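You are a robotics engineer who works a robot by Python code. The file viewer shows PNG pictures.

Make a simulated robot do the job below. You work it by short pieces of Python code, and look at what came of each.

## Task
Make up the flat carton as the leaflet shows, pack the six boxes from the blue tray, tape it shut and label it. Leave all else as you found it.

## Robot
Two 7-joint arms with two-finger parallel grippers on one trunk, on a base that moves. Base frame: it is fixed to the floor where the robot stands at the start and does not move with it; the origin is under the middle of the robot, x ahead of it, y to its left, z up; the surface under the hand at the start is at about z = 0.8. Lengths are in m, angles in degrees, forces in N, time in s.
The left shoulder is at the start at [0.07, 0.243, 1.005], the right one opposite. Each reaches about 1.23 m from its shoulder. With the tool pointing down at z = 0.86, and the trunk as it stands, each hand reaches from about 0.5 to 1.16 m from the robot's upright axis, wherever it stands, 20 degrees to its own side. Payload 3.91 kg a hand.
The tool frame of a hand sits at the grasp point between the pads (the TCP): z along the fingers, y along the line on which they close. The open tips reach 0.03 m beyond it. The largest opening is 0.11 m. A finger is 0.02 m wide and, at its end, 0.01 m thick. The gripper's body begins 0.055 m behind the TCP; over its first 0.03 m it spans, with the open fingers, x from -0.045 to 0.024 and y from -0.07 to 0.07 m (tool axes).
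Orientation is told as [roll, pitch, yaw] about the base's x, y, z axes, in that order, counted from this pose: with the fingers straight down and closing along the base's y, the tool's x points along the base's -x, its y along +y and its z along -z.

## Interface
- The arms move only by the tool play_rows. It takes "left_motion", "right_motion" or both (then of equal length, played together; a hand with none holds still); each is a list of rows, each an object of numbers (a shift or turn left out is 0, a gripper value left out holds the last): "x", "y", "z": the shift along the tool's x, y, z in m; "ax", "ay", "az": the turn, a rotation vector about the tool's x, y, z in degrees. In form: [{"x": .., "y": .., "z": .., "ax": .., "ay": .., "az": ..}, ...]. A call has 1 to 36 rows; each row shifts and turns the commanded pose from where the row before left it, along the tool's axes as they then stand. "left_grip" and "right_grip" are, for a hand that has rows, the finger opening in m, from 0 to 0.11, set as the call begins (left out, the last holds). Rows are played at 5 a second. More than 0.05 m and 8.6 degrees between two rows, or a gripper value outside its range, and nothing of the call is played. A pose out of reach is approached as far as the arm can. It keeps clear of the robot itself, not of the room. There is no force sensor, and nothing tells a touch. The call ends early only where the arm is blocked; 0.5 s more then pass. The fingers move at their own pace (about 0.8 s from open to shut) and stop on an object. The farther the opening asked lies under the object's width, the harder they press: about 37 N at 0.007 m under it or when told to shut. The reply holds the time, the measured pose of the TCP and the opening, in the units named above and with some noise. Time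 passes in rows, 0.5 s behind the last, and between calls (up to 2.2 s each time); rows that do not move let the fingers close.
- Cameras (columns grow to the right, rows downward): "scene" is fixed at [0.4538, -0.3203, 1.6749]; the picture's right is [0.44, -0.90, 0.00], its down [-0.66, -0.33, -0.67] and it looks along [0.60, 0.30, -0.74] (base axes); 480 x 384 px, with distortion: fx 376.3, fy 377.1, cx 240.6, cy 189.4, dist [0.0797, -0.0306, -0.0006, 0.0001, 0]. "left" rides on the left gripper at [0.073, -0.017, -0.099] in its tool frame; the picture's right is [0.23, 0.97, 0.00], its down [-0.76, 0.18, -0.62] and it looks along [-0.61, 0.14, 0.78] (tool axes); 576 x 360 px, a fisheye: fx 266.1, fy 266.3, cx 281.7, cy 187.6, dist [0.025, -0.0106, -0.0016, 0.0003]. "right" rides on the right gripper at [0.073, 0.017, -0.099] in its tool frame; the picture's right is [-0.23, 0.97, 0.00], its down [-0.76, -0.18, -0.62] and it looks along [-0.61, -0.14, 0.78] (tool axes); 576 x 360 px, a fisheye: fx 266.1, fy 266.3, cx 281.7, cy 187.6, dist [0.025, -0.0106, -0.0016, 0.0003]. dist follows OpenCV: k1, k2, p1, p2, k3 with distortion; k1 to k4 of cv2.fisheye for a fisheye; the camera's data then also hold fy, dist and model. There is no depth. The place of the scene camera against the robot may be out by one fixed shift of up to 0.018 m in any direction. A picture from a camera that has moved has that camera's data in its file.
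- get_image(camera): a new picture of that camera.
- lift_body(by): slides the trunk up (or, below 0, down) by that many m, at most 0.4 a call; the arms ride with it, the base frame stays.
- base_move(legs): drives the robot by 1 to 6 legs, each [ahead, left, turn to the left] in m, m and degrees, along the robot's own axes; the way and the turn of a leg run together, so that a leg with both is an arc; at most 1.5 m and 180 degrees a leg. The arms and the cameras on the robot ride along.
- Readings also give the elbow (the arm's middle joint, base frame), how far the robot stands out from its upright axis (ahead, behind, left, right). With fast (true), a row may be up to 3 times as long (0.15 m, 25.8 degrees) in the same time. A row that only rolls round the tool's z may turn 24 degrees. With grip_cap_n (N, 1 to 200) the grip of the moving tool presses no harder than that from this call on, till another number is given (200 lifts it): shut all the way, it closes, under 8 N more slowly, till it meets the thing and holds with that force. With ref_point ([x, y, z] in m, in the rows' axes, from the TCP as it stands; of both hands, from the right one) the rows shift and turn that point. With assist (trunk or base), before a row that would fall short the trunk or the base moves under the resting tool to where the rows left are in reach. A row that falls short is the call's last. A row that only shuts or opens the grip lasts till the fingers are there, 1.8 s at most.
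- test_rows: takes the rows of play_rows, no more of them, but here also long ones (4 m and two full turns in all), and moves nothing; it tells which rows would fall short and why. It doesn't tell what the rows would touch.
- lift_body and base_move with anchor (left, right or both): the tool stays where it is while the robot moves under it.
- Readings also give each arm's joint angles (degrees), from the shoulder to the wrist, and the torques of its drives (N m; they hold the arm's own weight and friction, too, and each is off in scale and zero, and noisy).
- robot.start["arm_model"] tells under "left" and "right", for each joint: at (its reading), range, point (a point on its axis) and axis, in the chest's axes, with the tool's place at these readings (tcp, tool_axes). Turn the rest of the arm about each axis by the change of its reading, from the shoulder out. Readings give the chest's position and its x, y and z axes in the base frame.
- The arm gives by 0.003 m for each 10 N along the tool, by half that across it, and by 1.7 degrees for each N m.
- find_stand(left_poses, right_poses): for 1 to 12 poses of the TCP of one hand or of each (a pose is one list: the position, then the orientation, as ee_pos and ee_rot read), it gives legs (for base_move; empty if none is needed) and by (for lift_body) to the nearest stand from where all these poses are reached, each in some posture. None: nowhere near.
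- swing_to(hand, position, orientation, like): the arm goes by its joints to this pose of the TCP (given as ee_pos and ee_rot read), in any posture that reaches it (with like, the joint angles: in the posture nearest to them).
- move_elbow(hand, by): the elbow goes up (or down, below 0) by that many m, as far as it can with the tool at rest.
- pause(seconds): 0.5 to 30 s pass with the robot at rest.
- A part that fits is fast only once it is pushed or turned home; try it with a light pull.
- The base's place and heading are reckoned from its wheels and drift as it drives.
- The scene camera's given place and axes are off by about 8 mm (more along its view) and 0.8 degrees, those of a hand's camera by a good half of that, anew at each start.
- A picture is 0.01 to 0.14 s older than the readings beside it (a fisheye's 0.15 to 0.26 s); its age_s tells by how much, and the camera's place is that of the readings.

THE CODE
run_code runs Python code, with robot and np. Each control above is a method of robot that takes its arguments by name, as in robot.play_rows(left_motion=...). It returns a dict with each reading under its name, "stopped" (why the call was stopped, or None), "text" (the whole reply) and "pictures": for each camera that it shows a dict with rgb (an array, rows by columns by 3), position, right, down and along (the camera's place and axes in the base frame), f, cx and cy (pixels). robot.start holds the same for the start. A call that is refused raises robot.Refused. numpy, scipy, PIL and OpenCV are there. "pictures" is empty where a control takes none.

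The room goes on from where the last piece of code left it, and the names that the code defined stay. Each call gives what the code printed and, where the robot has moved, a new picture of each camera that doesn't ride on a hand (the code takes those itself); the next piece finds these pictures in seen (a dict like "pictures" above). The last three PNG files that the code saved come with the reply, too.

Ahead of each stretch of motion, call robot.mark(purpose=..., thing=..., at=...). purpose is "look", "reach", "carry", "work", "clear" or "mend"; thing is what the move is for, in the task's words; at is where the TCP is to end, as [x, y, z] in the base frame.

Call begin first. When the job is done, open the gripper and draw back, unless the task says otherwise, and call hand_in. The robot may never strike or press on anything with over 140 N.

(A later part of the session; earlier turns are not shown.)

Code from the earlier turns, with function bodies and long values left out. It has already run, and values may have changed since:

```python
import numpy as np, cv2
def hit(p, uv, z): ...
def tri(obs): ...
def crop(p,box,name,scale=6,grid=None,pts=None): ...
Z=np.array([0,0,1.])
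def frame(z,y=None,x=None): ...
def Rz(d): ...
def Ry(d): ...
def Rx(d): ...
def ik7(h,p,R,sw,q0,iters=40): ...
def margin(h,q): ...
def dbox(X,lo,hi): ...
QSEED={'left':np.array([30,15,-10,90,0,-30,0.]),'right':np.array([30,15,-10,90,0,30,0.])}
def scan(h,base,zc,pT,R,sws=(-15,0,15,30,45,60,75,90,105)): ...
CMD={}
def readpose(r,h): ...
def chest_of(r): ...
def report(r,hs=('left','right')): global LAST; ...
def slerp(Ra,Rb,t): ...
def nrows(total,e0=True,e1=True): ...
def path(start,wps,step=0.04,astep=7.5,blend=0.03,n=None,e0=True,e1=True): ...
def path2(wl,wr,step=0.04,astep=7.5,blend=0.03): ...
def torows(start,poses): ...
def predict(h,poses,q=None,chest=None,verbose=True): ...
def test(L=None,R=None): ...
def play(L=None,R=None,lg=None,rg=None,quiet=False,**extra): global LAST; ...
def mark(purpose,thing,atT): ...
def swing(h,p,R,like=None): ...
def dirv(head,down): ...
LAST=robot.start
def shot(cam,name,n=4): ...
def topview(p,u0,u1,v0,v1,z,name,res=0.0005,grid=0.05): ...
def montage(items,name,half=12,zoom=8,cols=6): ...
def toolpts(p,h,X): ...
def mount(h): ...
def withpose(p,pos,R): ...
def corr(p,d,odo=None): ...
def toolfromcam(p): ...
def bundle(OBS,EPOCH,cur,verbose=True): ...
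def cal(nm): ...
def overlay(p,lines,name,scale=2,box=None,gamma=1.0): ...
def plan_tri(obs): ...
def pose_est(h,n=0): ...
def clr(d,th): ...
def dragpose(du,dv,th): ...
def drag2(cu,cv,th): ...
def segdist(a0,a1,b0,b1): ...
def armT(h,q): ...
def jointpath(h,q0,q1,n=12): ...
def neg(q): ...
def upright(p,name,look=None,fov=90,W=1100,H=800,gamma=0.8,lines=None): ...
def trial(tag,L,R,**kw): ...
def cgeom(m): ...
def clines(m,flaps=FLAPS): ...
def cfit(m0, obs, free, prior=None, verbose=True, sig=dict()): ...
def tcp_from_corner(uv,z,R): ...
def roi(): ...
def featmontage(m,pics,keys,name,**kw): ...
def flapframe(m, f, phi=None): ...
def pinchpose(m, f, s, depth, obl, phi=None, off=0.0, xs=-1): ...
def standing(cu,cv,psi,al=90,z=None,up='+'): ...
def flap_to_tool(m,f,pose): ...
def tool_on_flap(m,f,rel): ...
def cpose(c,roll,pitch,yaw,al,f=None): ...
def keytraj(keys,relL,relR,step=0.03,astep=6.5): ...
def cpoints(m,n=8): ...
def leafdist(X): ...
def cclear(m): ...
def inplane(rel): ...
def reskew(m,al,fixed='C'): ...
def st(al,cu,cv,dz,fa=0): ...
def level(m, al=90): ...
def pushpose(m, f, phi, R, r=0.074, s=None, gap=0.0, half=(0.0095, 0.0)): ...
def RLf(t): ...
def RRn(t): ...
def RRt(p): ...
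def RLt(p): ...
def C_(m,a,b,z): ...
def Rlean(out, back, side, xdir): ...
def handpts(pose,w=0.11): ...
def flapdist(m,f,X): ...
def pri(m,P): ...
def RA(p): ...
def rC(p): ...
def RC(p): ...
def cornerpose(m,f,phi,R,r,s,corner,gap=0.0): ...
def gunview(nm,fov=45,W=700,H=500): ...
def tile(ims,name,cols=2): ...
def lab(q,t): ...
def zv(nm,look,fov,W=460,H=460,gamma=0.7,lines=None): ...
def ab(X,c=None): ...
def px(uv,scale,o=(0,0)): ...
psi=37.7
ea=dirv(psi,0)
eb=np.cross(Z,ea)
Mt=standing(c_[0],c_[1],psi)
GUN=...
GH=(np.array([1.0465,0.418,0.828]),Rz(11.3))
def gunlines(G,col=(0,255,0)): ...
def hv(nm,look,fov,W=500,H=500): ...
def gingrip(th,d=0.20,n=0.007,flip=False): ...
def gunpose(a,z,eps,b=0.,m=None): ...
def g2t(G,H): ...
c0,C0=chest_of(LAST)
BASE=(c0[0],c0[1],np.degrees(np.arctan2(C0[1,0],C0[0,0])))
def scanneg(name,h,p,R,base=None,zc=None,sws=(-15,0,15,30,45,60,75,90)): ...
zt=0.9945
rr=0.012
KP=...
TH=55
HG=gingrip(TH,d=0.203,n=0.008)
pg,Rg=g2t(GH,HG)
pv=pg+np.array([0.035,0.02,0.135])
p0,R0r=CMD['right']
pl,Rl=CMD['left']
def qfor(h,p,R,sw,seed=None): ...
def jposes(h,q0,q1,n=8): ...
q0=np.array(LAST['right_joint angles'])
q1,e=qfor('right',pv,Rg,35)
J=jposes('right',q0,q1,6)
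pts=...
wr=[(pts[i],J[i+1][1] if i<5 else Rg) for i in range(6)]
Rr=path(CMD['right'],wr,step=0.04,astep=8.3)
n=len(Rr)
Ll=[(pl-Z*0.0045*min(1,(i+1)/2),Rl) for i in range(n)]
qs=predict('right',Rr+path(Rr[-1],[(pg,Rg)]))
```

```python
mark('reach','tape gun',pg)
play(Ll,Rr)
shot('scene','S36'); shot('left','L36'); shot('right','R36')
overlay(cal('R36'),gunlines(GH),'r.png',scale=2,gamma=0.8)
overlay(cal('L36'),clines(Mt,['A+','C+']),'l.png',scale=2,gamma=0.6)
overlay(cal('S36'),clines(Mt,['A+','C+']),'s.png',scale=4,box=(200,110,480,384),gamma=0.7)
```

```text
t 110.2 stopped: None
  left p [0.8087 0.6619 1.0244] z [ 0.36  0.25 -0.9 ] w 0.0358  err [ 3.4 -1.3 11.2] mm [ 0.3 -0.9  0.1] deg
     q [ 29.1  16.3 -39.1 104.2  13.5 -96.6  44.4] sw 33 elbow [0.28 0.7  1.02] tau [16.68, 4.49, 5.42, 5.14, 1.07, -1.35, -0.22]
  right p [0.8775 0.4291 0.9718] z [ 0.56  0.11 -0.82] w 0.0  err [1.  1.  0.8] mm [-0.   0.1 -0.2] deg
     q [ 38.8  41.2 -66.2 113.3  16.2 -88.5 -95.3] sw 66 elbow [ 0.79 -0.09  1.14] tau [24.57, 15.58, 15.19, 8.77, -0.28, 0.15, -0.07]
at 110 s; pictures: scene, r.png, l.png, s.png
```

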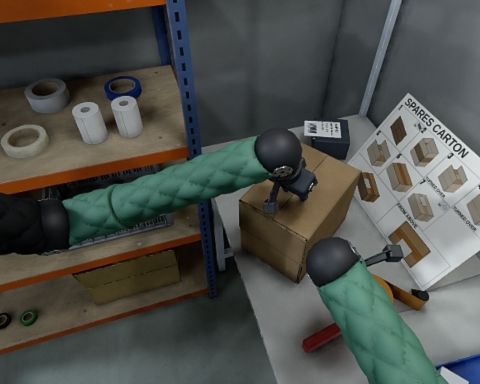

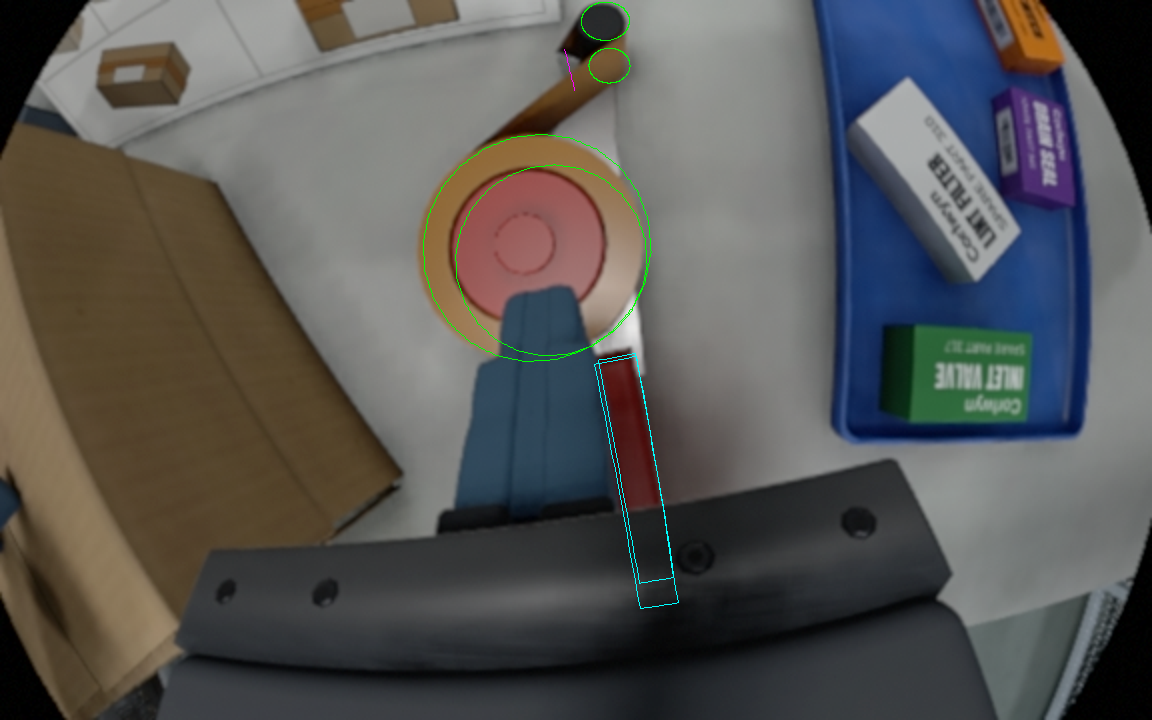

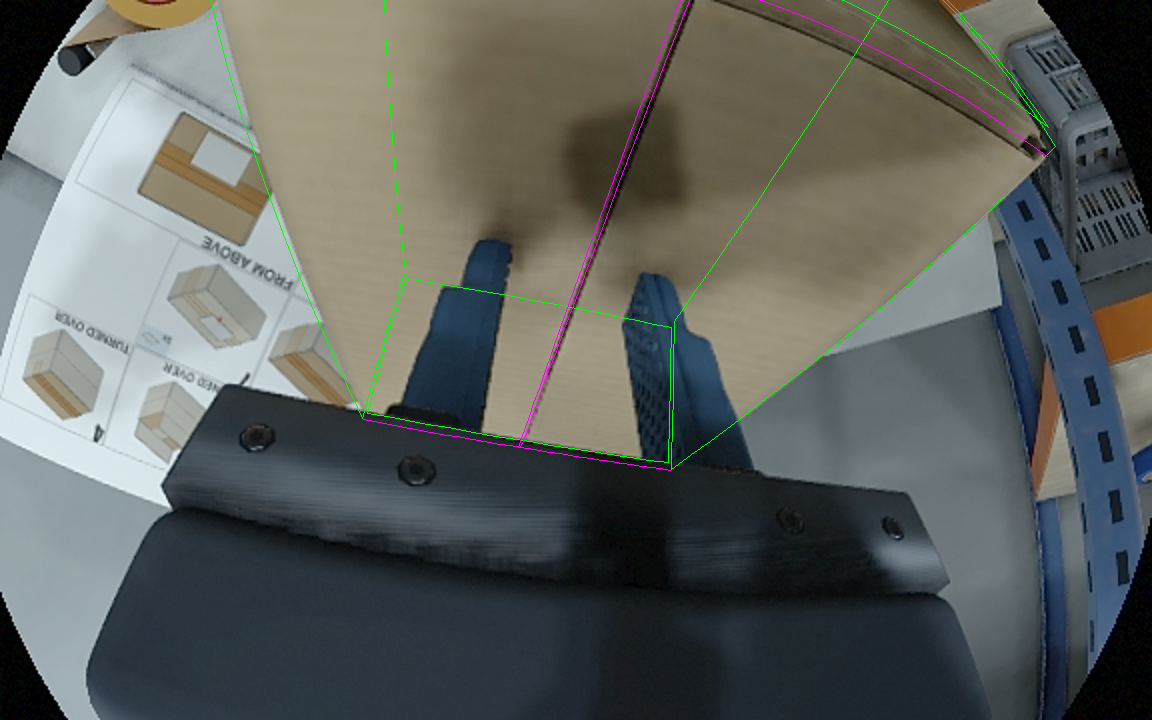

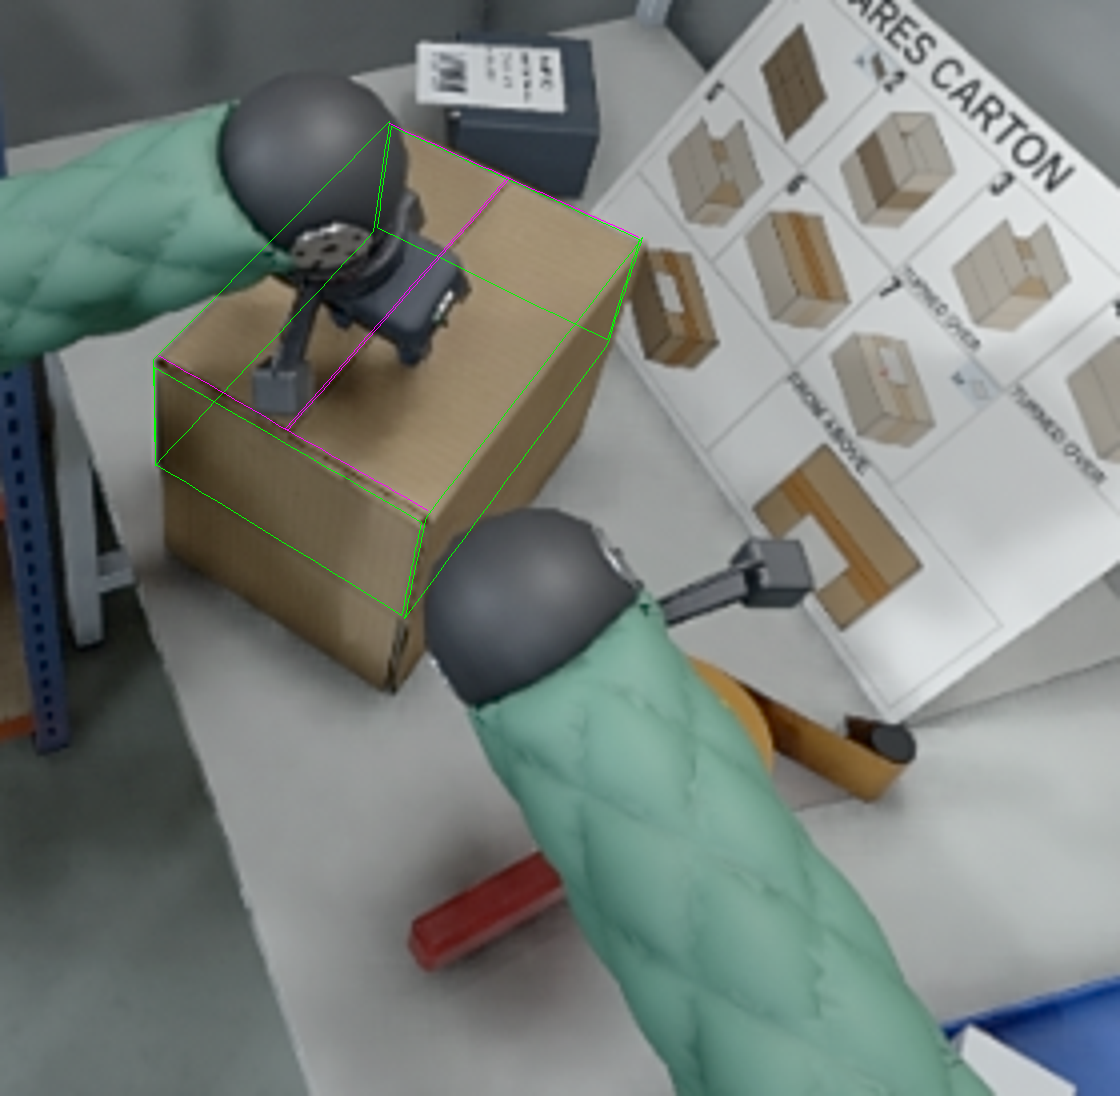

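```python
shot('right','R36',n=12); shot('scene','S36',n=12)
crop(cal('R36'),(260,0,330,60),'a.png',scale=16,grid=10)
crop(cal('R36'),(195,55,345,265),'b.png',scale=6,grid=10)
im1=crop(cal('S36'),(400,275,440,320),None,scale=16,grid=10); im2=crop(cal('S36'),(295,315,345,360),None,scale=16,grid=10)
tile([im1,im2],'c.png',2)
```

```text
at 110 s; pictures: a.png, b.png, c.png
```

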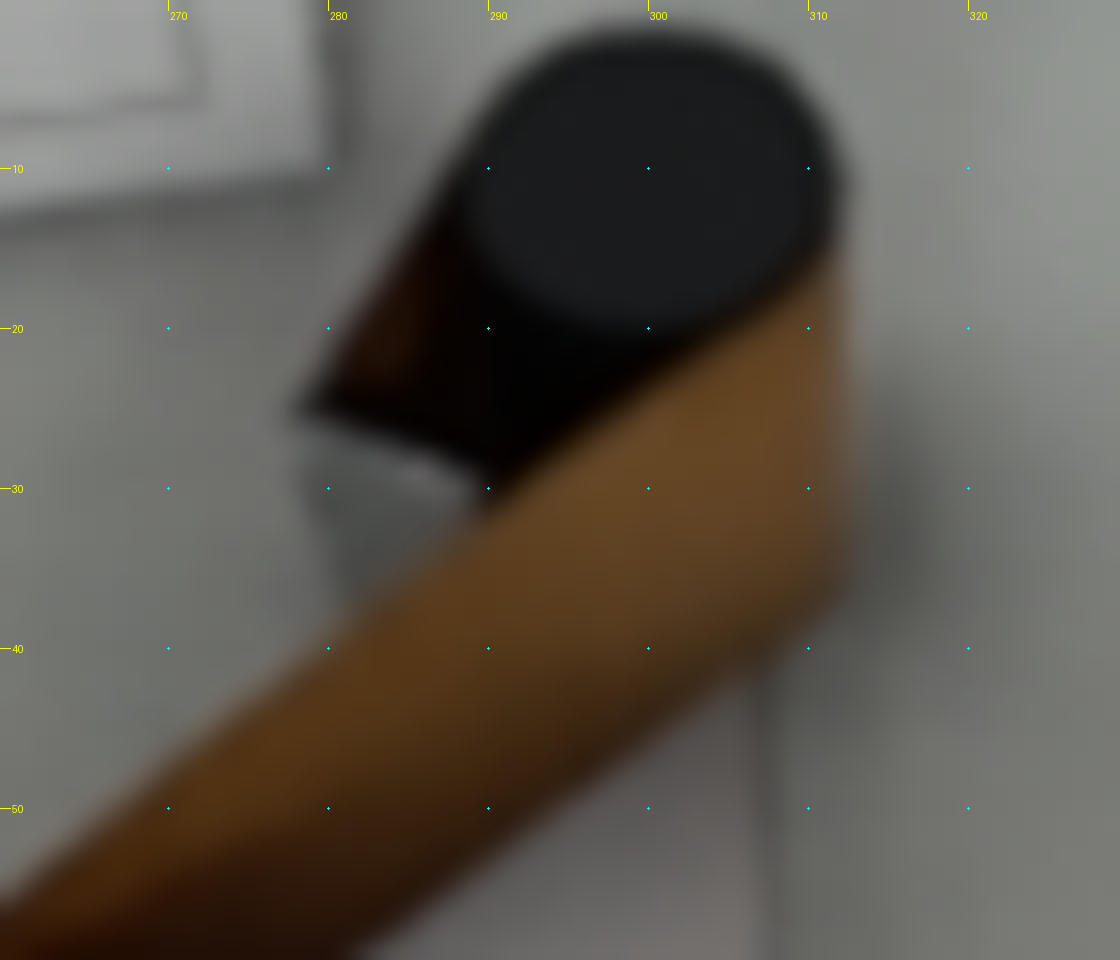

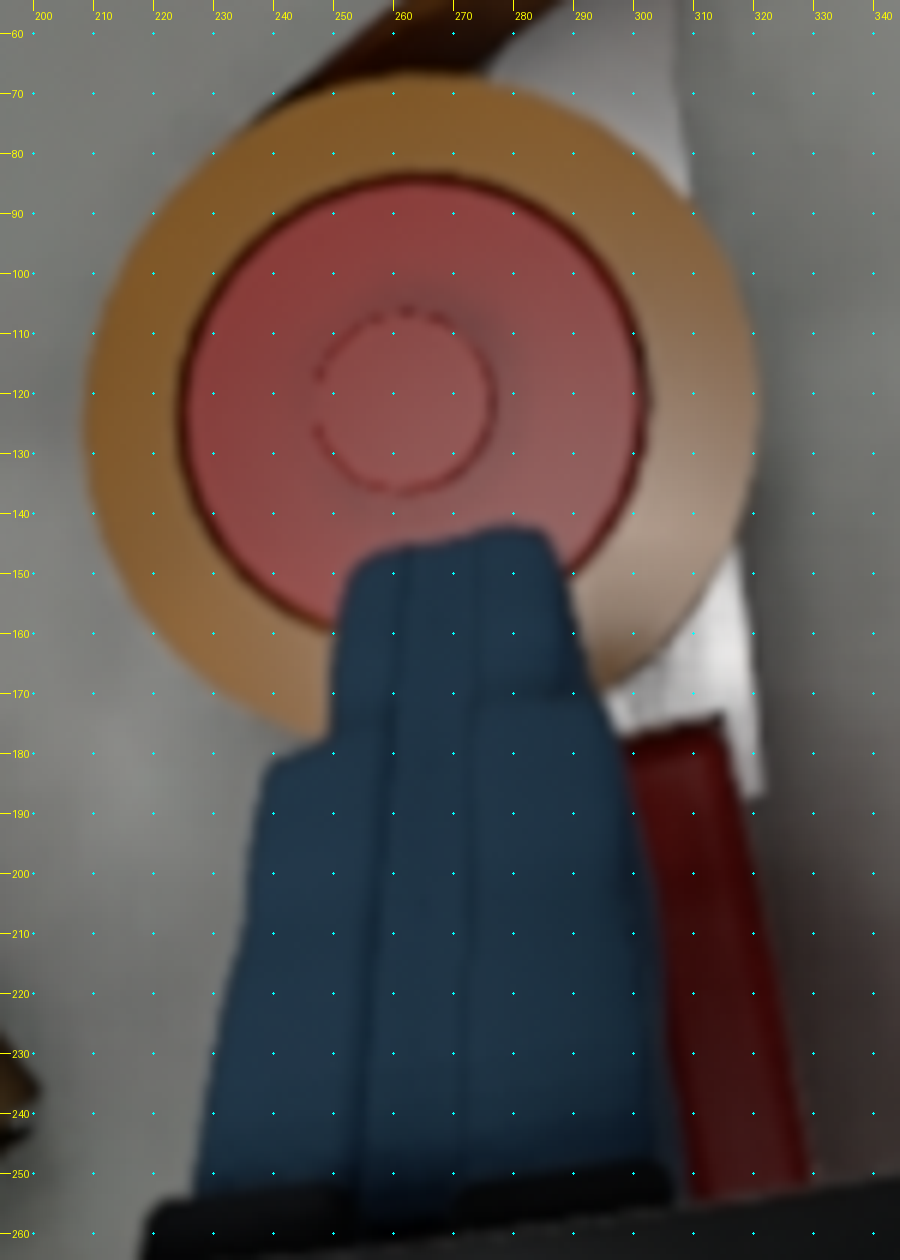

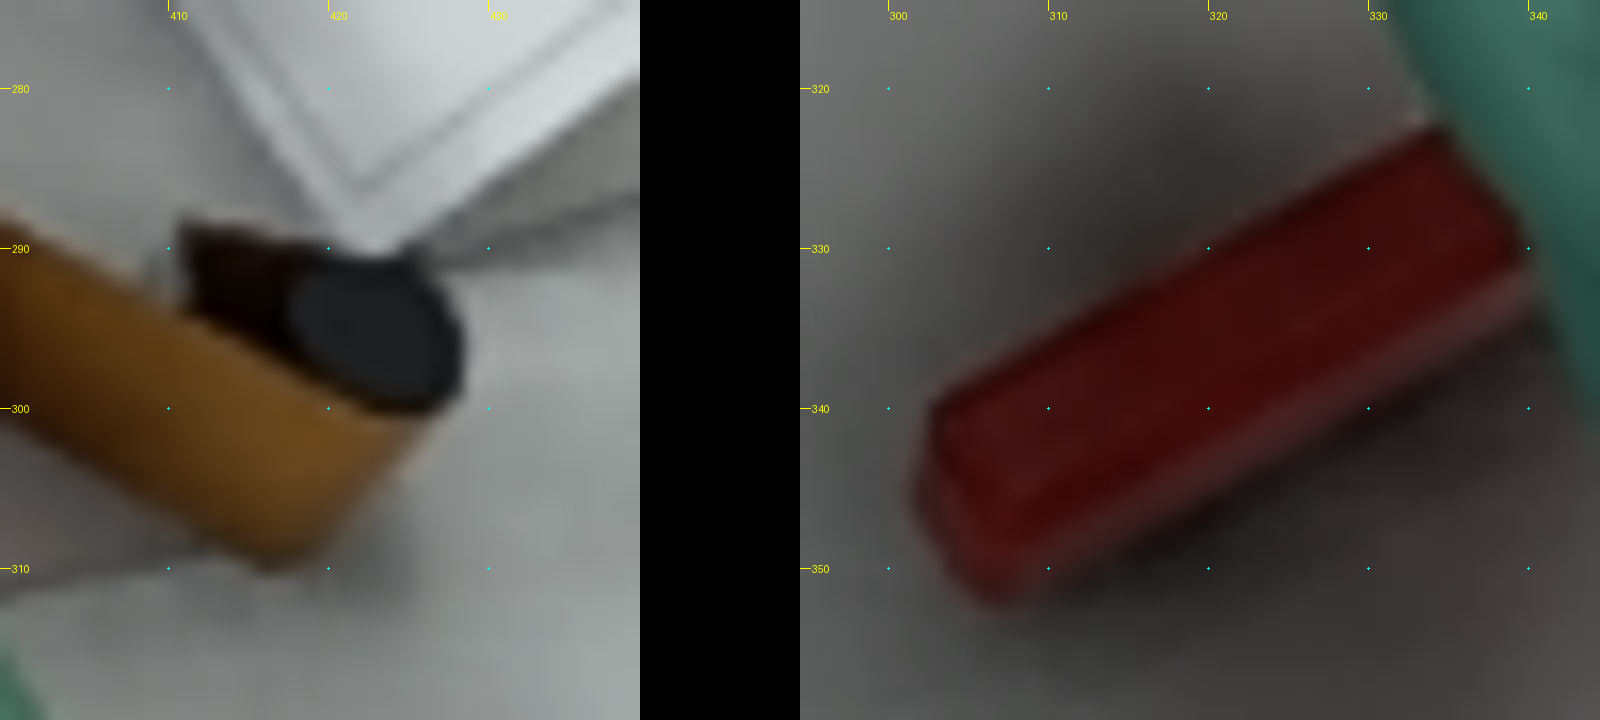

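```python
R36=cal('R36'); S36=cal('S36')
def ingun(X,G=None): 
    G=G or GH; return G[1].T@(np.array(X)-G[0])
X,res=tri([(R36,(300.0,10.8)),(S36,(423,295.5))]); print('roller',X.round(4),res)
for z in (0.853,0.856):
    print('z',z)
    ro=hit(R36,(300.0,10.8),z); print(' roller',ro.round(4),hit(S36,(423,295.5),z).round(4),'r',np.linalg.norm(hit(R36,(312,11),z)-ro).round(4))
    for k,uv,uvs in (('blade edge',(278,25),(410.8,288.8)),('blade in',(289,29.5),None)):
        print(' ',k,ingun(hit(R36,uv,z),(ro,GH[1])).round(4), None if uvs is None else ingun(hit(S36,uvs,z),(hit(S36,(423,295.5),z),GH[1])).round(4))
    P=np.array([hit(R36,uv,z-0.002) for uv in ((208.3,124),(264,66.5),(321,120),(222,88),(305,83),(229,169),(312,151))])
    A=np.c_[2*P[:,:2],np.ones(len(P))]; s=np.linalg.lstsq(A,(P[:,:2]**2).sum(1),rcond=None)[0]
    print('  hub',s[:2].round(4),'R',np.sqrt(s[2]+s[0]**2+s[1]**2).round(4),ingun(np.r_[s[:2],z],(ro,GH[1])).round(4))
for k,uv in (('hFR',(315.2,176)),('hR',(322,210)),('hRR',(330,252)),('hRL',(309.5,255)),('hFL',(298,179.5))):
    print(k,[ingun(hit(R36,uv,z))[:2].round(4) for z in (0.813,0.843)])
for k,uv in (('plateRR',(322,187)),('plate2',(317,145)),('plate3',(309.5,86)),('plate4',(307,45))): print(k,ingun(hit(R36,uv,0.802)).round(4))
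for k,uv,z in (('rearL',(302.5,339.5),0.843),('left',(333,322.5),0.843),('rearRb',(307,352.5),0.813),('rightb',(340,334.5),0.813)): print(k,ingun(hit(S36,uv,z)).round(4))
```

```text
roller [1.0516 0.4206 0.8432] [np.float64(0.0001500049308465874), np.float64(0.00015000493084642655)]
z 0.853
 roller [1.0455 0.4202 0.853 ] [1.0454 0.4172 0.853 ] r 0.0119
  blade edge [-0.0113  0.0246  0.    ] [-0.0124  0.024   0.    ]
  blade in [-0.0193  0.0152  0.    ] None
  hub [0.931  0.4568] R 0.0541 [-0.1051  0.0584  0.    ]
z 0.856
 roller [1.0436 0.4201 0.856 ] [1.0435 0.4161 0.856 ] r 0.0117
  blade edge [-0.0112  0.0243  0.    ] [-0.0124  0.0239  0.    ]
  blade in [-0.019  0.015  0.   ] None
  hub [0.9305 0.4563] R 0.0534 [-0.1038  0.0577  0.    ]
hFR [array([-0.1664,  0.0226]), array([-0.165 ,  0.0226])]
hR [array([-0.2034,  0.0221]), array([-0.198 ,  0.0221])]
hRR [array([-0.2514,  0.0213]), array([-0.2409,  0.0214])]
hRL [array([-0.2509,  0.0441]), array([-0.2404,  0.0418])]
hFL [array([-0.1666,  0.0412]), array([-0.1652,  0.0391])]
plateRR [-0.1802  0.0175 -0.026 ]
plate2 [-0.134   0.0142 -0.026 ]
plate3 [-0.0673  0.0087 -0.026 ]
plate4 [-0.017   0.0005 -0.026 ]
rearL [-0.2939  0.0377  0.015 ]
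left [-0.2144  0.039   0.015 ]
rearRb [-0.2911  0.0185 -0.015 ]
rightb [-0.2046  0.0184 -0.015 ]
at 110 s; pictures: none, as the robot has not moved
```

```python
GUN.update(rr=0.012,hub=np.array([-0.105,0.0584]),R=0.054,hg2=0.0295,h0=-0.165,h1=-0.295,hw=0.020,hn=(-0.015,0.015),blade=np.array([-0.0115,0.0243]))
GH=(np.array([1.0455,0.4200,0.828]),Rz(11.5))
HG=gingrip(48,d=0.205,n=0.0075); pg,Rg=g2t(GH,HG); print(pg)
def gunpts(G):
    g=GUN; t=np.radians(np.arange(0,360,20)); P=[]
    for n in (-0.028,0.028):
        P+=list(np.c_[g['rr']*np.cos(t),g['rr']*np.sin(t),0*t+n]); P+=list(np.c_[g['hub'][0]+g['R']*np.cos(t),g['hub'][1]+g['R']*np.sin(t),0*t+n])
        P+=[[a,g['hg2']+s*0.01,n*0.53] for a in np.linspace(g['h0'],g['h1'],5) for s in (-1,1)]
    P+=[[-0.18,0.0155,-0.028],[-0.18,0.07,-0.028],[-0.07,0.007,-0.028],[*g['blade'],0]]
    return np.array(P)@G[1].T+G[0]
def t2g(P,H): R=P[1]@H[1].T; return P[0]-R@H[0],R
def abv(X,m=None): 
    m=m or Mt; d=np.array(X)-np.r_[m['c'][:2],0]; return np.stack([d@ea,d@eb,d[...,2]],-1)
def cartonclr(X,top=0.9945,m=None): return dbox(abv(X,m),[-0.1313,-0.091,0.8],[0.1313,0.091,top]).min()
Ra=path(CMD['right'],[(pg-Rg[:,2]*0.02+Z*0.04,Rg),(pg,Rg)],step=0.03)
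Gs=gunpose(0.165,1.03,95); Ps=g2t(Gs,HG)
qg=predict('right',Ra)[-1]
q1,e=qfor('right',*Ps,50); J=jposes('right',qg,q1,6)
for P in J: print(P[0].round(3),t2g(P,HG)[0].round(3))
Rm=[P[1] for P in J]
wr=[(pg+Z*0.05,Rg),(np.array([0.87,0.44,0.99]),Rm[1]),(np.array([0.90,0.50,1.10]),Rm[2]),(np.array([0.93,0.58,1.18]),Rm[3]),(np.array([0.96,0.66,1.225]),Rm[4]),(np.array([0.99,0.74,1.24]),Rm[5]),Ps]
Rb=path((pg,Rg),wr,step=0.04,astep=7.5); print(len(Rb))
qs=predict('right',Rb,q=qg)
for P,q in zip(Rb,qs):
    G=t2g(P,HG); X=gunpts(G); Hh=handpts(P,0.02)
    print(G[0].round(3),'carton %.3f/%.3f leaf %.3f/%.3f low %.3f'%(cartonclr(X),cartonclr(Hh),leafdist(X).min(),leafdist(Hh).min(),X[:,2].min()-0.8),q.round(0))
run=[g2t(gunpose(a,z,e),HG) for _,a,z,e in KP]
q=qs[-1]; P0=Ps
for (nm,*_),P in zip(KP,run):
    print(nm,end=' '); q=predict('right',path(P0,[P]),q=q)[-1]; P0=P
```

```text
[0.83873408 0.40803735 0.8355    ]
predict right n 7 ikerr 0.0001 margin 28 (j6) {'shelf': np.float64(0.504), 'table': np.float64(0.127), 'wall': np.float64(0.447)} q_end [ 31.  39. -73. 105.  -1. -79. -87.] sw 67
[0.839 0.408 0.835] [1.045 0.42  0.828]
[0.913 0.468 0.845] [1.113 0.437 0.8  ]
[0.97  0.533 0.88 ] [1.146 0.468 0.79 ]
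[1.007 0.605 0.937] [1.142 0.523 0.803]
[1.026 0.679 1.017] [1.107 0.601 0.843]
[1.028 0.752 1.117] [1.049 0.696 0.918]
[1.018 0.817 1.232] [0.976 0.794 1.03 ]
20
predict right n 20 ikerr 0.0000 margin 3 (j6) {'shelf': np.float64(0.412), 'table': np.float64(0.144), 'wall': np.float64(0.147)} q_end [ 67.  -5. -17.  36.  62. -94. -71.] sw 14
[1.046 0.42  0.846] carton 0.095/0.069 leaf 0.036/0.221 low 0.018 [ 32.  40. -72. 107.  -0. -80. -88.]
[1.049 0.421 0.882] carton 0.095/0.066 leaf 0.050/0.227 low 0.054 [ 33.  40. -71. 110.   3. -84. -89.]
[1.057 0.415 0.905] carton 0.099/0.061 leaf 0.057/0.232 low 0.076 [ 35.  40. -68. 111.   9. -88. -88.]
[1.065 0.411 0.928] carton 0.101/0.043 leaf 0.064/0.240 low 0.099 [ 36.  38. -64. 112.  14. -92. -88.]
[1.071 0.411 0.95 ] carton 0.083/0.043 leaf 0.071/0.247 low 0.120 [ 38.  37. -61. 112.  20. -96. -86.]
[1.074 0.418 0.97 ] carton 0.071/0.076 leaf 0.076/0.255 low 0.140 [  40.   35.  -57.  110.   24. -100.  -85.]
[1.075 0.426 0.99 ] carton 0.087/0.099 leaf 0.083/0.262 low 0.160 [  42.   32.  -54.  109.   29. -103.  -83.]
[1.076 0.437 1.009] carton 0.099/0.109 leaf 0.092/0.269 low 0.179 [  44.   29.  -51.  107.   33. -106.  -81.]
[1.073 0.454 1.021] carton 0.107/0.122 leaf 0.101/0.273 low 0.191 [  46.   26.  -48.  103.   36. -109.  -79.]
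[1.07  0.475 1.033] carton 0.116/0.139 leaf 0.111/0.277 low 0.203 [  48.   23.  -45.   99.   40. -110.  -77.]
[1.065 0.499 1.044] carton 0.122/0.158 leaf 0.120/0.279 low 0.214 [  50.   19.  -42.   95.   42. -112.  -75.]
[1.057 0.528 1.046] carton 0.117/0.173 leaf 0.125/0.279 low 0.218 [  51.   16.  -39.   89.   45. -112.  -72.]
[1.048 0.561 1.048] carton 0.108/0.188 leaf 0.131/0.277 low 0.221 [  53.   12.  -35.   84.   48. -111.  -70.]
[1.038 0.596 1.048] carton 0.087/0.198 leaf 0.136/0.268 low 0.223 [  55.    9.  -32.   77.   50. -110.  -68.]
[1.026 0.633 1.044] carton 0.054/0.205 leaf 0.141/0.254 low 0.221 [  57.    6.  -29.   71.   52. -107.  -67.]
[1.014 0.672 1.041] carton 0.026/0.211 leaf 0.142/0.239 low 0.220 [  58.    3.  -26.   64.   54. -105.  -66.]
[1.002 0.712 1.036] carton 0.024/0.213 leaf 0.139/0.220 low 0.218 [  61.    0.  -23.   56.   57. -102.  -67.]
[0.989 0.753 1.032] carton 0.026/0.214 leaf 0.135/0.199 low 0.216 [ 63.  -3. -20.  47.  59. -98. -68.]
[0.98  0.782 1.03 ] carton 0.033/0.217 leaf 0.132/0.185 low 0.217 [ 66.  -4. -18.  40.  61. -96. -70.]
[0.976 0.795 1.03 ] carton 0.037/0.219 leaf 0.131/0.179 low 0.218 [ 67.  -5. -17.  36.  62. -94. -71.]
start predict right n 3 ikerr 0.0000 margin 18 (j2) {'shelf': np.float64(0.438), 'table': np.float64(0.378), 'wall': np.float64(0.148)} q_end [ 64.  -5. -18.  32.  62. -92. -75.] sw 14
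fedge predict right n 2 ikerr 0.0001 margin 19 (j2) {'shelf': np.float64(0.44), 'table': np.float64(0.325), 'wall': np.float64(0.17)} q_end [ 58.  -3. -18.  53.  61. -96. -66.] sw 14
mid predict right n 6 ikerr 0.0001 margin 17 (j6) {'shelf': np.float64(0.42), 'table': np.float64(0.192), 'wall': np.float64(0.202)} q_end [ 40.   2. -19.  89.  59. -98. -58.] sw 13
nedge predict right n 9 ikerr 0.0000 margin 11 (j4) {'shelf': np.float64(0.421), 'table': np.float64(0.112), 'wall': np.float64(0.342)} q_end [  8.  11. -24. 133.  43. -76. -73.] sw 15
down predict right n 3 ikerr 0.0000 margin 12 (j4) {'shelf': np.float64(0.54), 'table': np.float64(0.152), 'wall': np.float64(0.609)} q_end [ -4.  15. -26. 130.  41. -58. -87.] sw 16
cut predict right n 7 ikerr 0.0002 margin 14 (j4) {'shelf': np.float64(0.47), 'table': np.float64(0.114), 'wall': np.float64(0.504)} q_end [ 17.   8. -22. 118.  52. -90. -60.] sw 15
at 110 s; pictures: none, as the robot has not moved
```

```python
mark('reach','tape gun',pg)
play(R=Ra,rg=0.056)
shot('right','R37'); shot('scene','S37')
overlay(cal('R37'),gunlines(GH),'r.png',scale=2,gamma=0.7)
```

```text
t 111.9 stopped: None
  right p [0.8377 0.4068 0.8382] z [ 0.66  0.13 -0.74] w 0.056  err [-1.1 -1.2  2.7] mm [-0.2 -0.  -0.1] deg
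     q [ 31.1  39.5 -72.8 106.5  -1.4 -79.9 -87.1] sw 67 elbow [ 0.74 -0.11  1.09] tau [20.94, 16.09, 12.67, 10.66, -0.7, 0.01, 0.05]
at 112 s; pictures: scene, r.png
```

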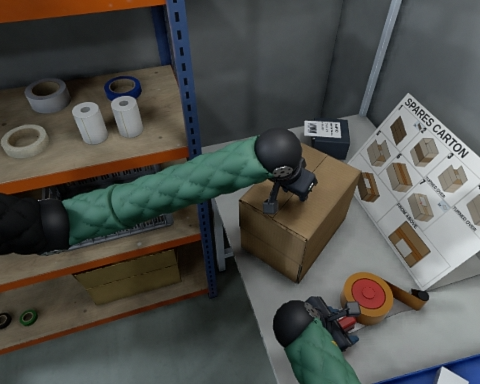

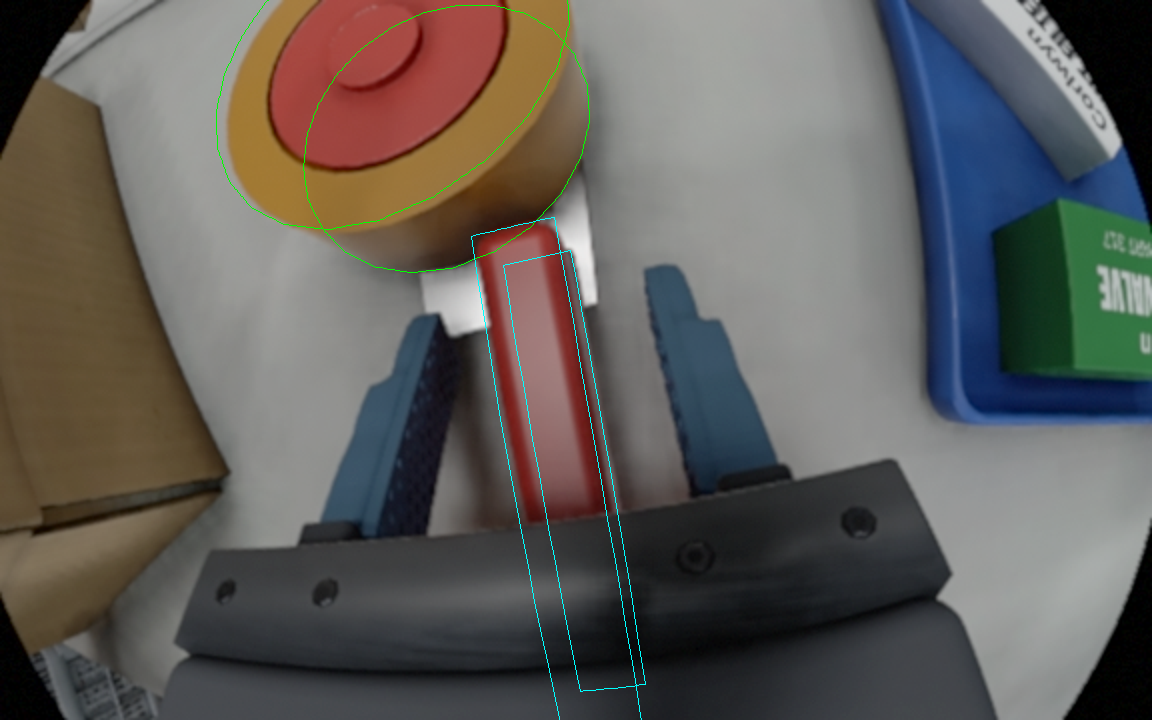

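```python
def gunR(head,roll,eps): return Rz(head)@Ry(eps)@Rx(roll)
assert np.allclose(gunR(psi,90,60),gunpose(0,0,60)[1],atol=1e-6)
r=robot.play_rows(right_motion=[{}],right_grip=0.0); LAST=r; report(r,['right'])
shot('right','R38'); shot('scene','S38')
overlay(cal('R38'),gunlines(GH),'r.png',scale=2,gamma=0.7)
P38=pose_est('right')
def liftplan(keys,verbose=True):
    wr=[(pg+Z*0.045,Rg)]+[g2t((np.array(p),gunR(*o)),HG) for p,o in keys]+[Ps]
    Rb=path((pg,Rg),wr,step=0.04,astep=7.5); qs=predict('right',Rb)
    if verbose:
      for P,q in zip(Rb,qs):
        G=t2g(P,HG); X=gunpts(G); Hh=handpts(P,0.02)
        print(G[0].round(3),P[0].round(3),'carton %.3f/%.3f leaf %.3f/%.3f low %.3f'%(cartonclr(X),cartonclr(Hh),leafdist(X).min(),leafdist(Hh).min(),X[:,2].min()-0.8),q.round(0))
    return Rb,qs
Rb,qs=liftplan([((1.05,0.44,0.93),(15,22,12)),((1.045,0.50,1.0),(22,50,35)),((1.02,0.62,1.04),(30,75,62))])
```

```text
t 112.7 stopped: None
  right p [0.8376 0.4066 0.838 ] z [ 0.65  0.13 -0.74] w 0.0219  err [-1.1 -1.4  2.5] mm [-0.2  0.1  0.2] deg
     q [ 31.1  39.5 -72.8 106.5  -1.3 -79.8 -87.2] sw 67 elbow [ 0.74 -0.11  1.09] tau [21.76, 16.79, 13.43, 8.92, -0.78, -0.13, -0.01]
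right cam-derived err [ 1.5 -0.   1.1] reading err [-1.1 -1.4  2.5]
predict right n 21 ikerr 0.0001 margin 25 (j2) {'shelf': np.float64(0.458), 'table': np.float64(0.145), 'wall': np.float64(0.147)} q_end [ 72.   2. -47.  36.  91. -85. -69.] sw 45
[1.046 0.42  0.846] [0.839 0.408 0.853] carton 0.095/0.069 leaf 0.036/0.221 low 0.018 [ 32.  40. -72. 107.  -0. -80. -88.]
[1.047 0.421 0.878] [0.841 0.409 0.891] carton 0.094/0.071 leaf 0.049/0.228 low 0.050 [ 33.  41. -71. 111.   3. -81. -89.]
[1.049 0.426 0.895] [0.845 0.41  0.924] carton 0.091/0.078 leaf 0.055/0.236 low 0.065 [ 33.  44. -67. 114.  10. -78. -88.]
[1.05  0.432 0.912] [0.849 0.411 0.957] carton 0.088/0.086 leaf 0.063/0.247 low 0.082 [ 33.  46. -64. 116.  17. -74. -87.]
[1.051 0.442 0.929] [0.855 0.414 0.99 ] carton 0.086/0.097 leaf 0.072/0.257 low 0.099 [ 34.  48. -61. 118.  24. -69. -87.]
[1.052 0.451 0.943] [0.863 0.422 1.023] carton 0.085/0.108 leaf 0.080/0.266 low 0.113 [ 35.  48. -58. 118.  33. -68. -87.]
[1.053 0.463 0.957] [0.873 0.431 1.055] carton 0.093/0.113 leaf 0.089/0.275 low 0.127 [ 37.  49. -55. 118.  42. -67. -87.]
[1.051 0.476 0.972] [0.883 0.44  1.088] carton 0.109/0.129 leaf 0.095/0.284 low 0.144 [ 38.  49. -52. 117.  51. -65. -86.]
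[1.048 0.491 0.988] [0.893 0.45  1.12 ] carton 0.124/0.151 leaf 0.103/0.287 low 0.162 [ 40.  48. -49. 115.  59. -65. -86.]
[1.044 0.511 1.001] [0.904 0.468 1.148] carton 0.127/0.162 leaf 0.109/0.279 low 0.177 [ 42.  46. -47. 113.  66. -65. -85.]
[1.041 0.536 1.008] [0.918 0.496 1.17 ] carton 0.120/0.170 leaf 0.113/0.267 low 0.185 [ 44.  43. -46. 108.  71. -68. -82.]
[1.035 0.562 1.016] [0.932 0.526 1.191] carton 0.101/0.182 leaf 0.119/0.258 low 0.196 [ 47.  40. -45. 104.  76. -70. -79.]
[1.029 0.59  1.026] [0.945 0.555 1.213] carton 0.078/0.195 leaf 0.128/0.251 low 0.209 [ 49.  36. -44.  99.  80. -72. -76.]
[1.02  0.62  1.035] [0.958 0.586 1.23 ] carton 0.054/0.207 leaf 0.138/0.243 low 0.220 [ 51.  32. -43.  94.  83. -73. -72.]
[1.014 0.648 1.034] [0.969 0.624 1.235] carton 0.032/0.207 leaf 0.141/0.233 low 0.219 [ 54.  28. -44.  87.  84. -75. -70.]
[1.007 0.677 1.029] [0.979 0.663 1.234] carton 0.021/0.206 leaf 0.144/0.221 low 0.215 [ 57.  24. -45.  80.  86. -77. -68.]
[1.    0.706 1.027] [0.989 0.701 1.233] carton 0.019/0.207 leaf 0.146/0.210 low 0.213 [ 60.  19. -46.  72.  87. -79. -66.]
[0.992 0.735 1.026] [0.999 0.74  1.233] carton 0.019/0.208 leaf 0.141/0.199 low 0.213 [ 63.  15. -46.  62.  88. -81. -66.]
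[0.984 0.764 1.027] [1.009 0.779 1.232] carton 0.026/0.212 leaf 0.136/0.189 low 0.215 [ 67.   9. -47.  51.  90. -83. -66.]
[0.979 0.785 1.029] [1.015 0.806 1.232] carton 0.033/0.216 leaf 0.132/0.182 low 0.217 [ 70.   5. -47.  41.  91. -84. -68.]
[0.976 0.794 1.03 ] [1.018 0.817 1.232] carton 0.037/0.219 leaf 0.131/0.179 low 0.218 [ 72.   2. -47.  36.  91. -85. -69.]
at 113 s; pictures: scene, r.png
```

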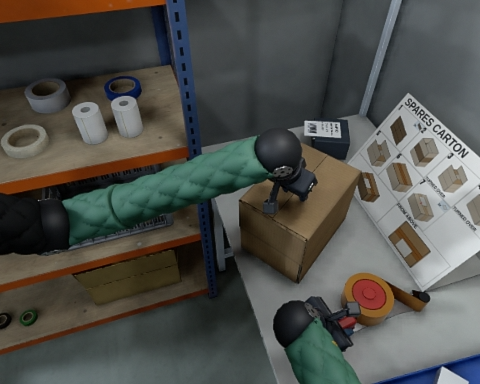

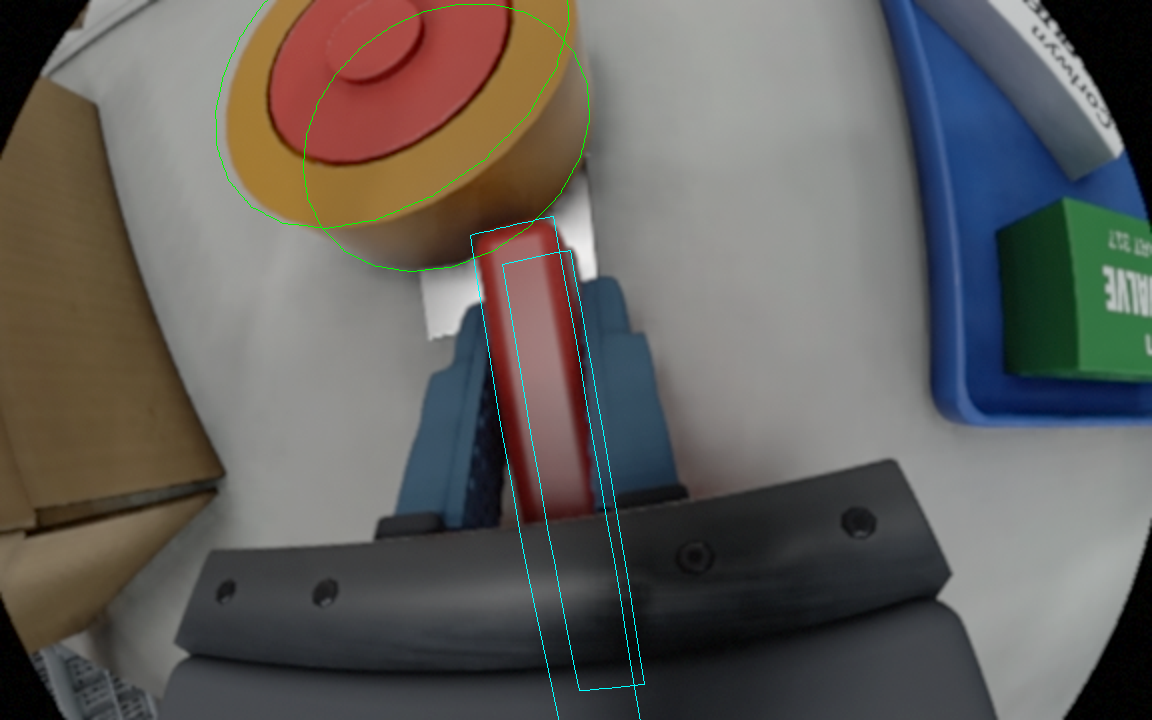

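```python
Gs=gunpose(0.165,1.035,95); Ps=g2t(Gs,HG)
Rb,qs=liftplan([((1.05,0.44,0.93),(15,22,12)),((1.045,0.50,1.005),(22,50,35)),((1.02,0.62,1.055),(30,75,62))],False)
test(R=Rb)
mark('carry','tape gun',Ps[0])
play(R=Rb)
shot('right','R39'); shot('scene','S39',8); shot('left','L39')
Gn=t2g(CMD['right'],HG)
overlay(cal('R39'),gunlines(Gn)+clines(Mt,['A+','C+']),'r.png',scale=2,gamma=0.7)
overlay(cal('S39'),gunlines(Gn),'s.png',scale=5,box=(230,20,440,240),gamma=0.7)
```

```text
predict right n 22 ikerr 0.0001 margin 25 (j2) {'shelf': np.float64(0.458), 'table': np.float64(0.144), 'wall': np.float64(0.147)} q_end [ 72.   2. -46.  36.  91. -85. -69.] sw 45
predict right n 22 ikerr 0.0001 margin 25 (j2) {'shelf': np.float64(0.458), 'table': np.float64(0.144), 'wall': np.float64(0.147)} q_end [ 72.   2. -46.  36.  91. -85. -69.] sw 45
every row is in reach
t 117.6 stopped: None
  right p [1.0168 0.8187 1.2361] z [-0.49  0.55 -0.67] w 0.0219  err [-1.5  1.2 -0.5] mm [ 0.1 -0.5 -0.1] deg
     q [ 70.3   4.3 -44.8  42.4  89.4 -85.3 -65.3] sw 43 elbow [0.82 0.3  1.31] tau [47.86, -0.96, 10.57, 11.9, 0.9, 0.51, -0.05]
at 118 s; pictures: scene, r.png, s.png
```

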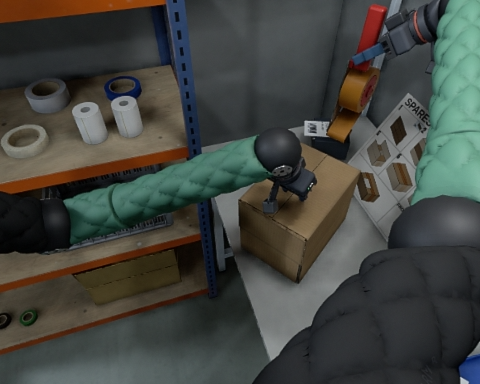

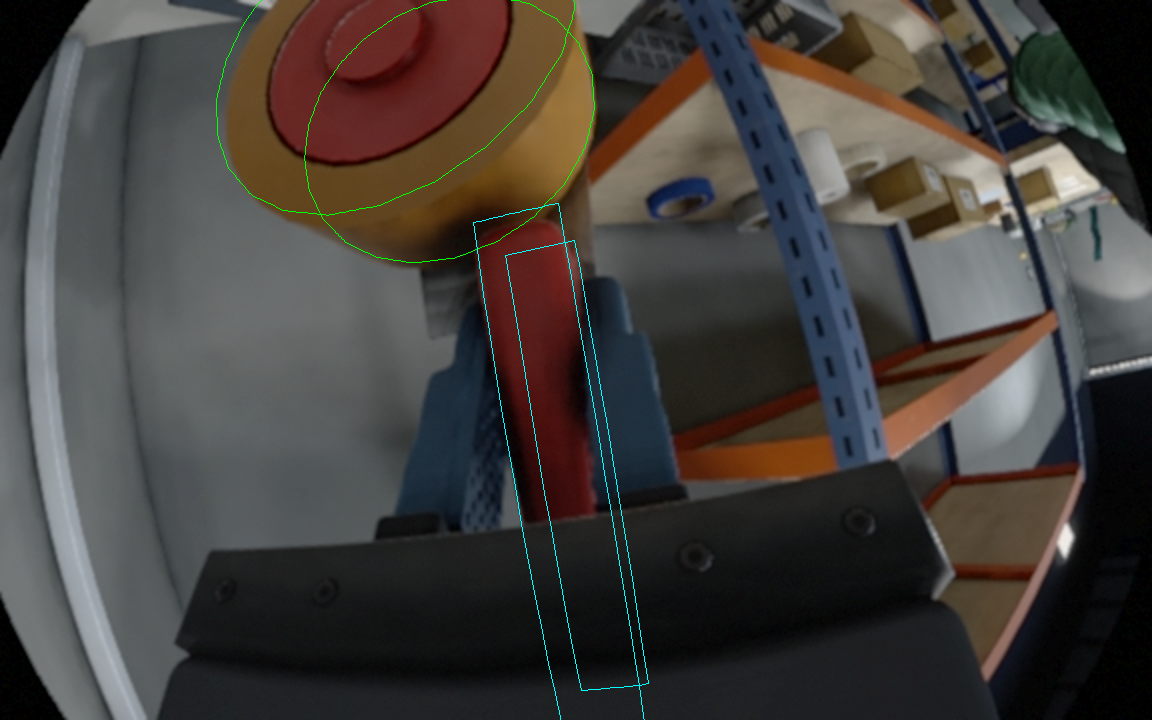

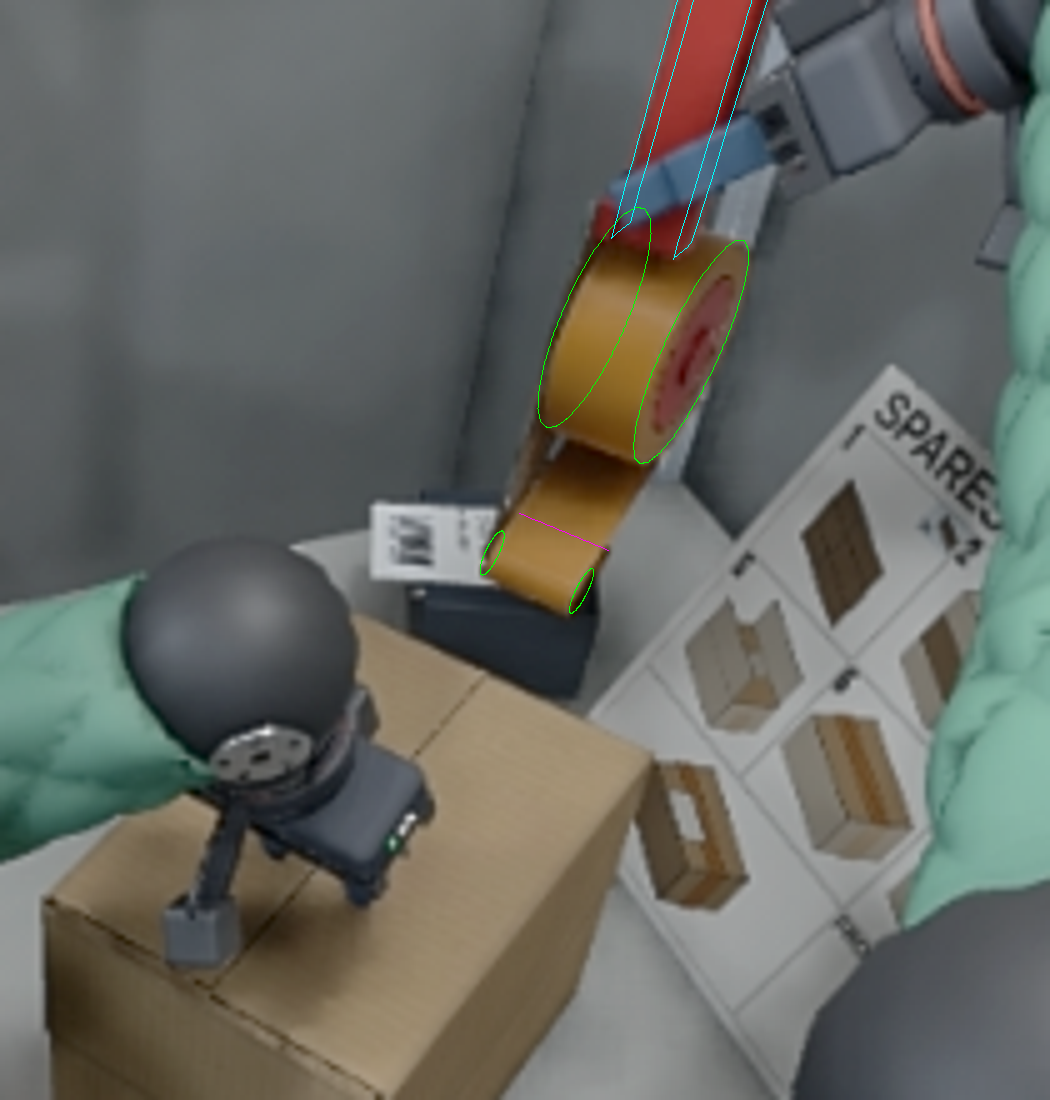

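```python
HN=HG
HG=(HN[0]+np.array([-0.0005,0,0.002]),HN[1])
def skew(r): return np.array([[0,-r[2],r[1]],[r[2],0,-r[0]],[-r[1],r[0],0]])
def comply(G,F,H=None):
    # displacement of the roller for a force F on it
    p,R=g2t(G,H or HG); Ct=R@np.diag([0.15e-3,0.15e-3,0.3e-3])@R.T; S=skew(G[0]-p)
    return (Ct+0.0297*S@S.T)@F
def gcmd(a,z,eps,Fa=0,Fz=0,b=0.,m=None):
    # tool command for the roller centre at (a,z) with the carton's reaction (Fa,Fz) on it
    G=gunpose(a,z,eps,b,m); d=comply(G,ea*Fa+Z*Fz); return g2t((G[0]-d,G[1]),HG)
def gunstate(m=None,n=1):
    p=shot('right','_tmp',1); a,Ra_=toolfromcam(p); b,Rb_=readpose(LAST,'right')
    out=[]
    for nm,P in (('cmd',CMD['right']),('cam',(a,Ra_)),('read',(b,Rb_))):
        G=t2g(P,HG); e=np.degrees(np.arctan2(-G[1][2,0],G[1][:,0]@ea)); v=abv(G[0],m)
        print('  %-4s roller a %.1f b %.1f z %.1f eps %.1f'%(nm,*(v*1000),e)); out.append(G)
    return out
AW=0.1313; rr=0.012; zt=0.9945
z0=zt-0.055
wA=[gcmd(AW+rr+0.016,z0+0.03,96),gcmd(AW+rr+0.008,z0,96)]
RA=path(CMD['right'],wA,step=0.025,blend=0.01)
RA+=path(RA[-1],[gcmd(AW+rr,z0,96,Fa=4.5)],n=3,blend=0)
for P in RA: G=t2g(P,HG); print((abv(G[0])*1000).round(1),'%.4f'%cartonclr(gunpts(G)))
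test(R=RA)
mark('work','tape on the carton bottom',RA[-1][0])
play(R=RA); gunstate()
shot('scene','S40',8); shot('left','L40'); shot('right','R40')
report(LAST,['left'])
overlay(cal('S40'),clines(Mt,['A+','C+']),'s.png',scale=6,box=(230,50,410,240),gamma=0.7)
```

```text
[ 164.1    1.7 1024.8] 0.0327
[ 162.2    1.  1003.4] 0.0204
[160.4   0.4 981.9] 0.0171
[156.9   0.  960.5] 0.0136
[153.   -0.  945.8] 0.0097
[151.3  -0.  939.5] 0.0080
[146.6  -0.  939.9] 0.0033
[141.9  -0.  940.4] 0.0000
[137.2  -0.  940.8] 0.0000
predict right n 9 ikerr 0.0002 margin 25 (j2) {'shelf': np.float64(0.457), 'table': np.float64(0.375), 'wall': np.float64(0.145)} q_end [ 65.   5. -46.  41.  89. -83. -69.] sw 43
every row is in reach
t 119.9 stopped: None
  right p [1.0017 0.8045 1.1438] z [-0.49  0.56 -0.67] w 0.0219  err [1.3 3.5 1.7] mm [ 1.4 -1.9 -0.1] deg
     q [ 63.7   5.9 -45.9  45.8  88.3 -81.  -68.2] sw 44 elbow [0.8  0.28 1.25] tau [43.84, -1.55, 9.53, 11.8, 1.37, -1.36, 0.69]
  cmd  roller a 137.2 b -0.0 z 940.8 eps 96.0
  cam  roller a 150.3 b 2.7 z 939.7 eps 93.8
  read roller a 148.5 b 1.8 z 940.6 eps 93.7
t 119.9 stopped: None
  left p [0.8084 0.6633 1.0248] z [ 0.35  0.25 -0.9 ] w 0.0358  err [ 3.   0.1 11.6] mm [ 0.1 -0.6  0.1] deg
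     q [ 28.9  16.3 -39.2 104.6  13.4 -97.   44.6] sw 33 elbow [0.27 0.7  1.02] tau [16.59, 5.23, 5.72, 4.76, 0.98, -1.24, -0.2]
at 120 s; pictures: scene, s.png
```

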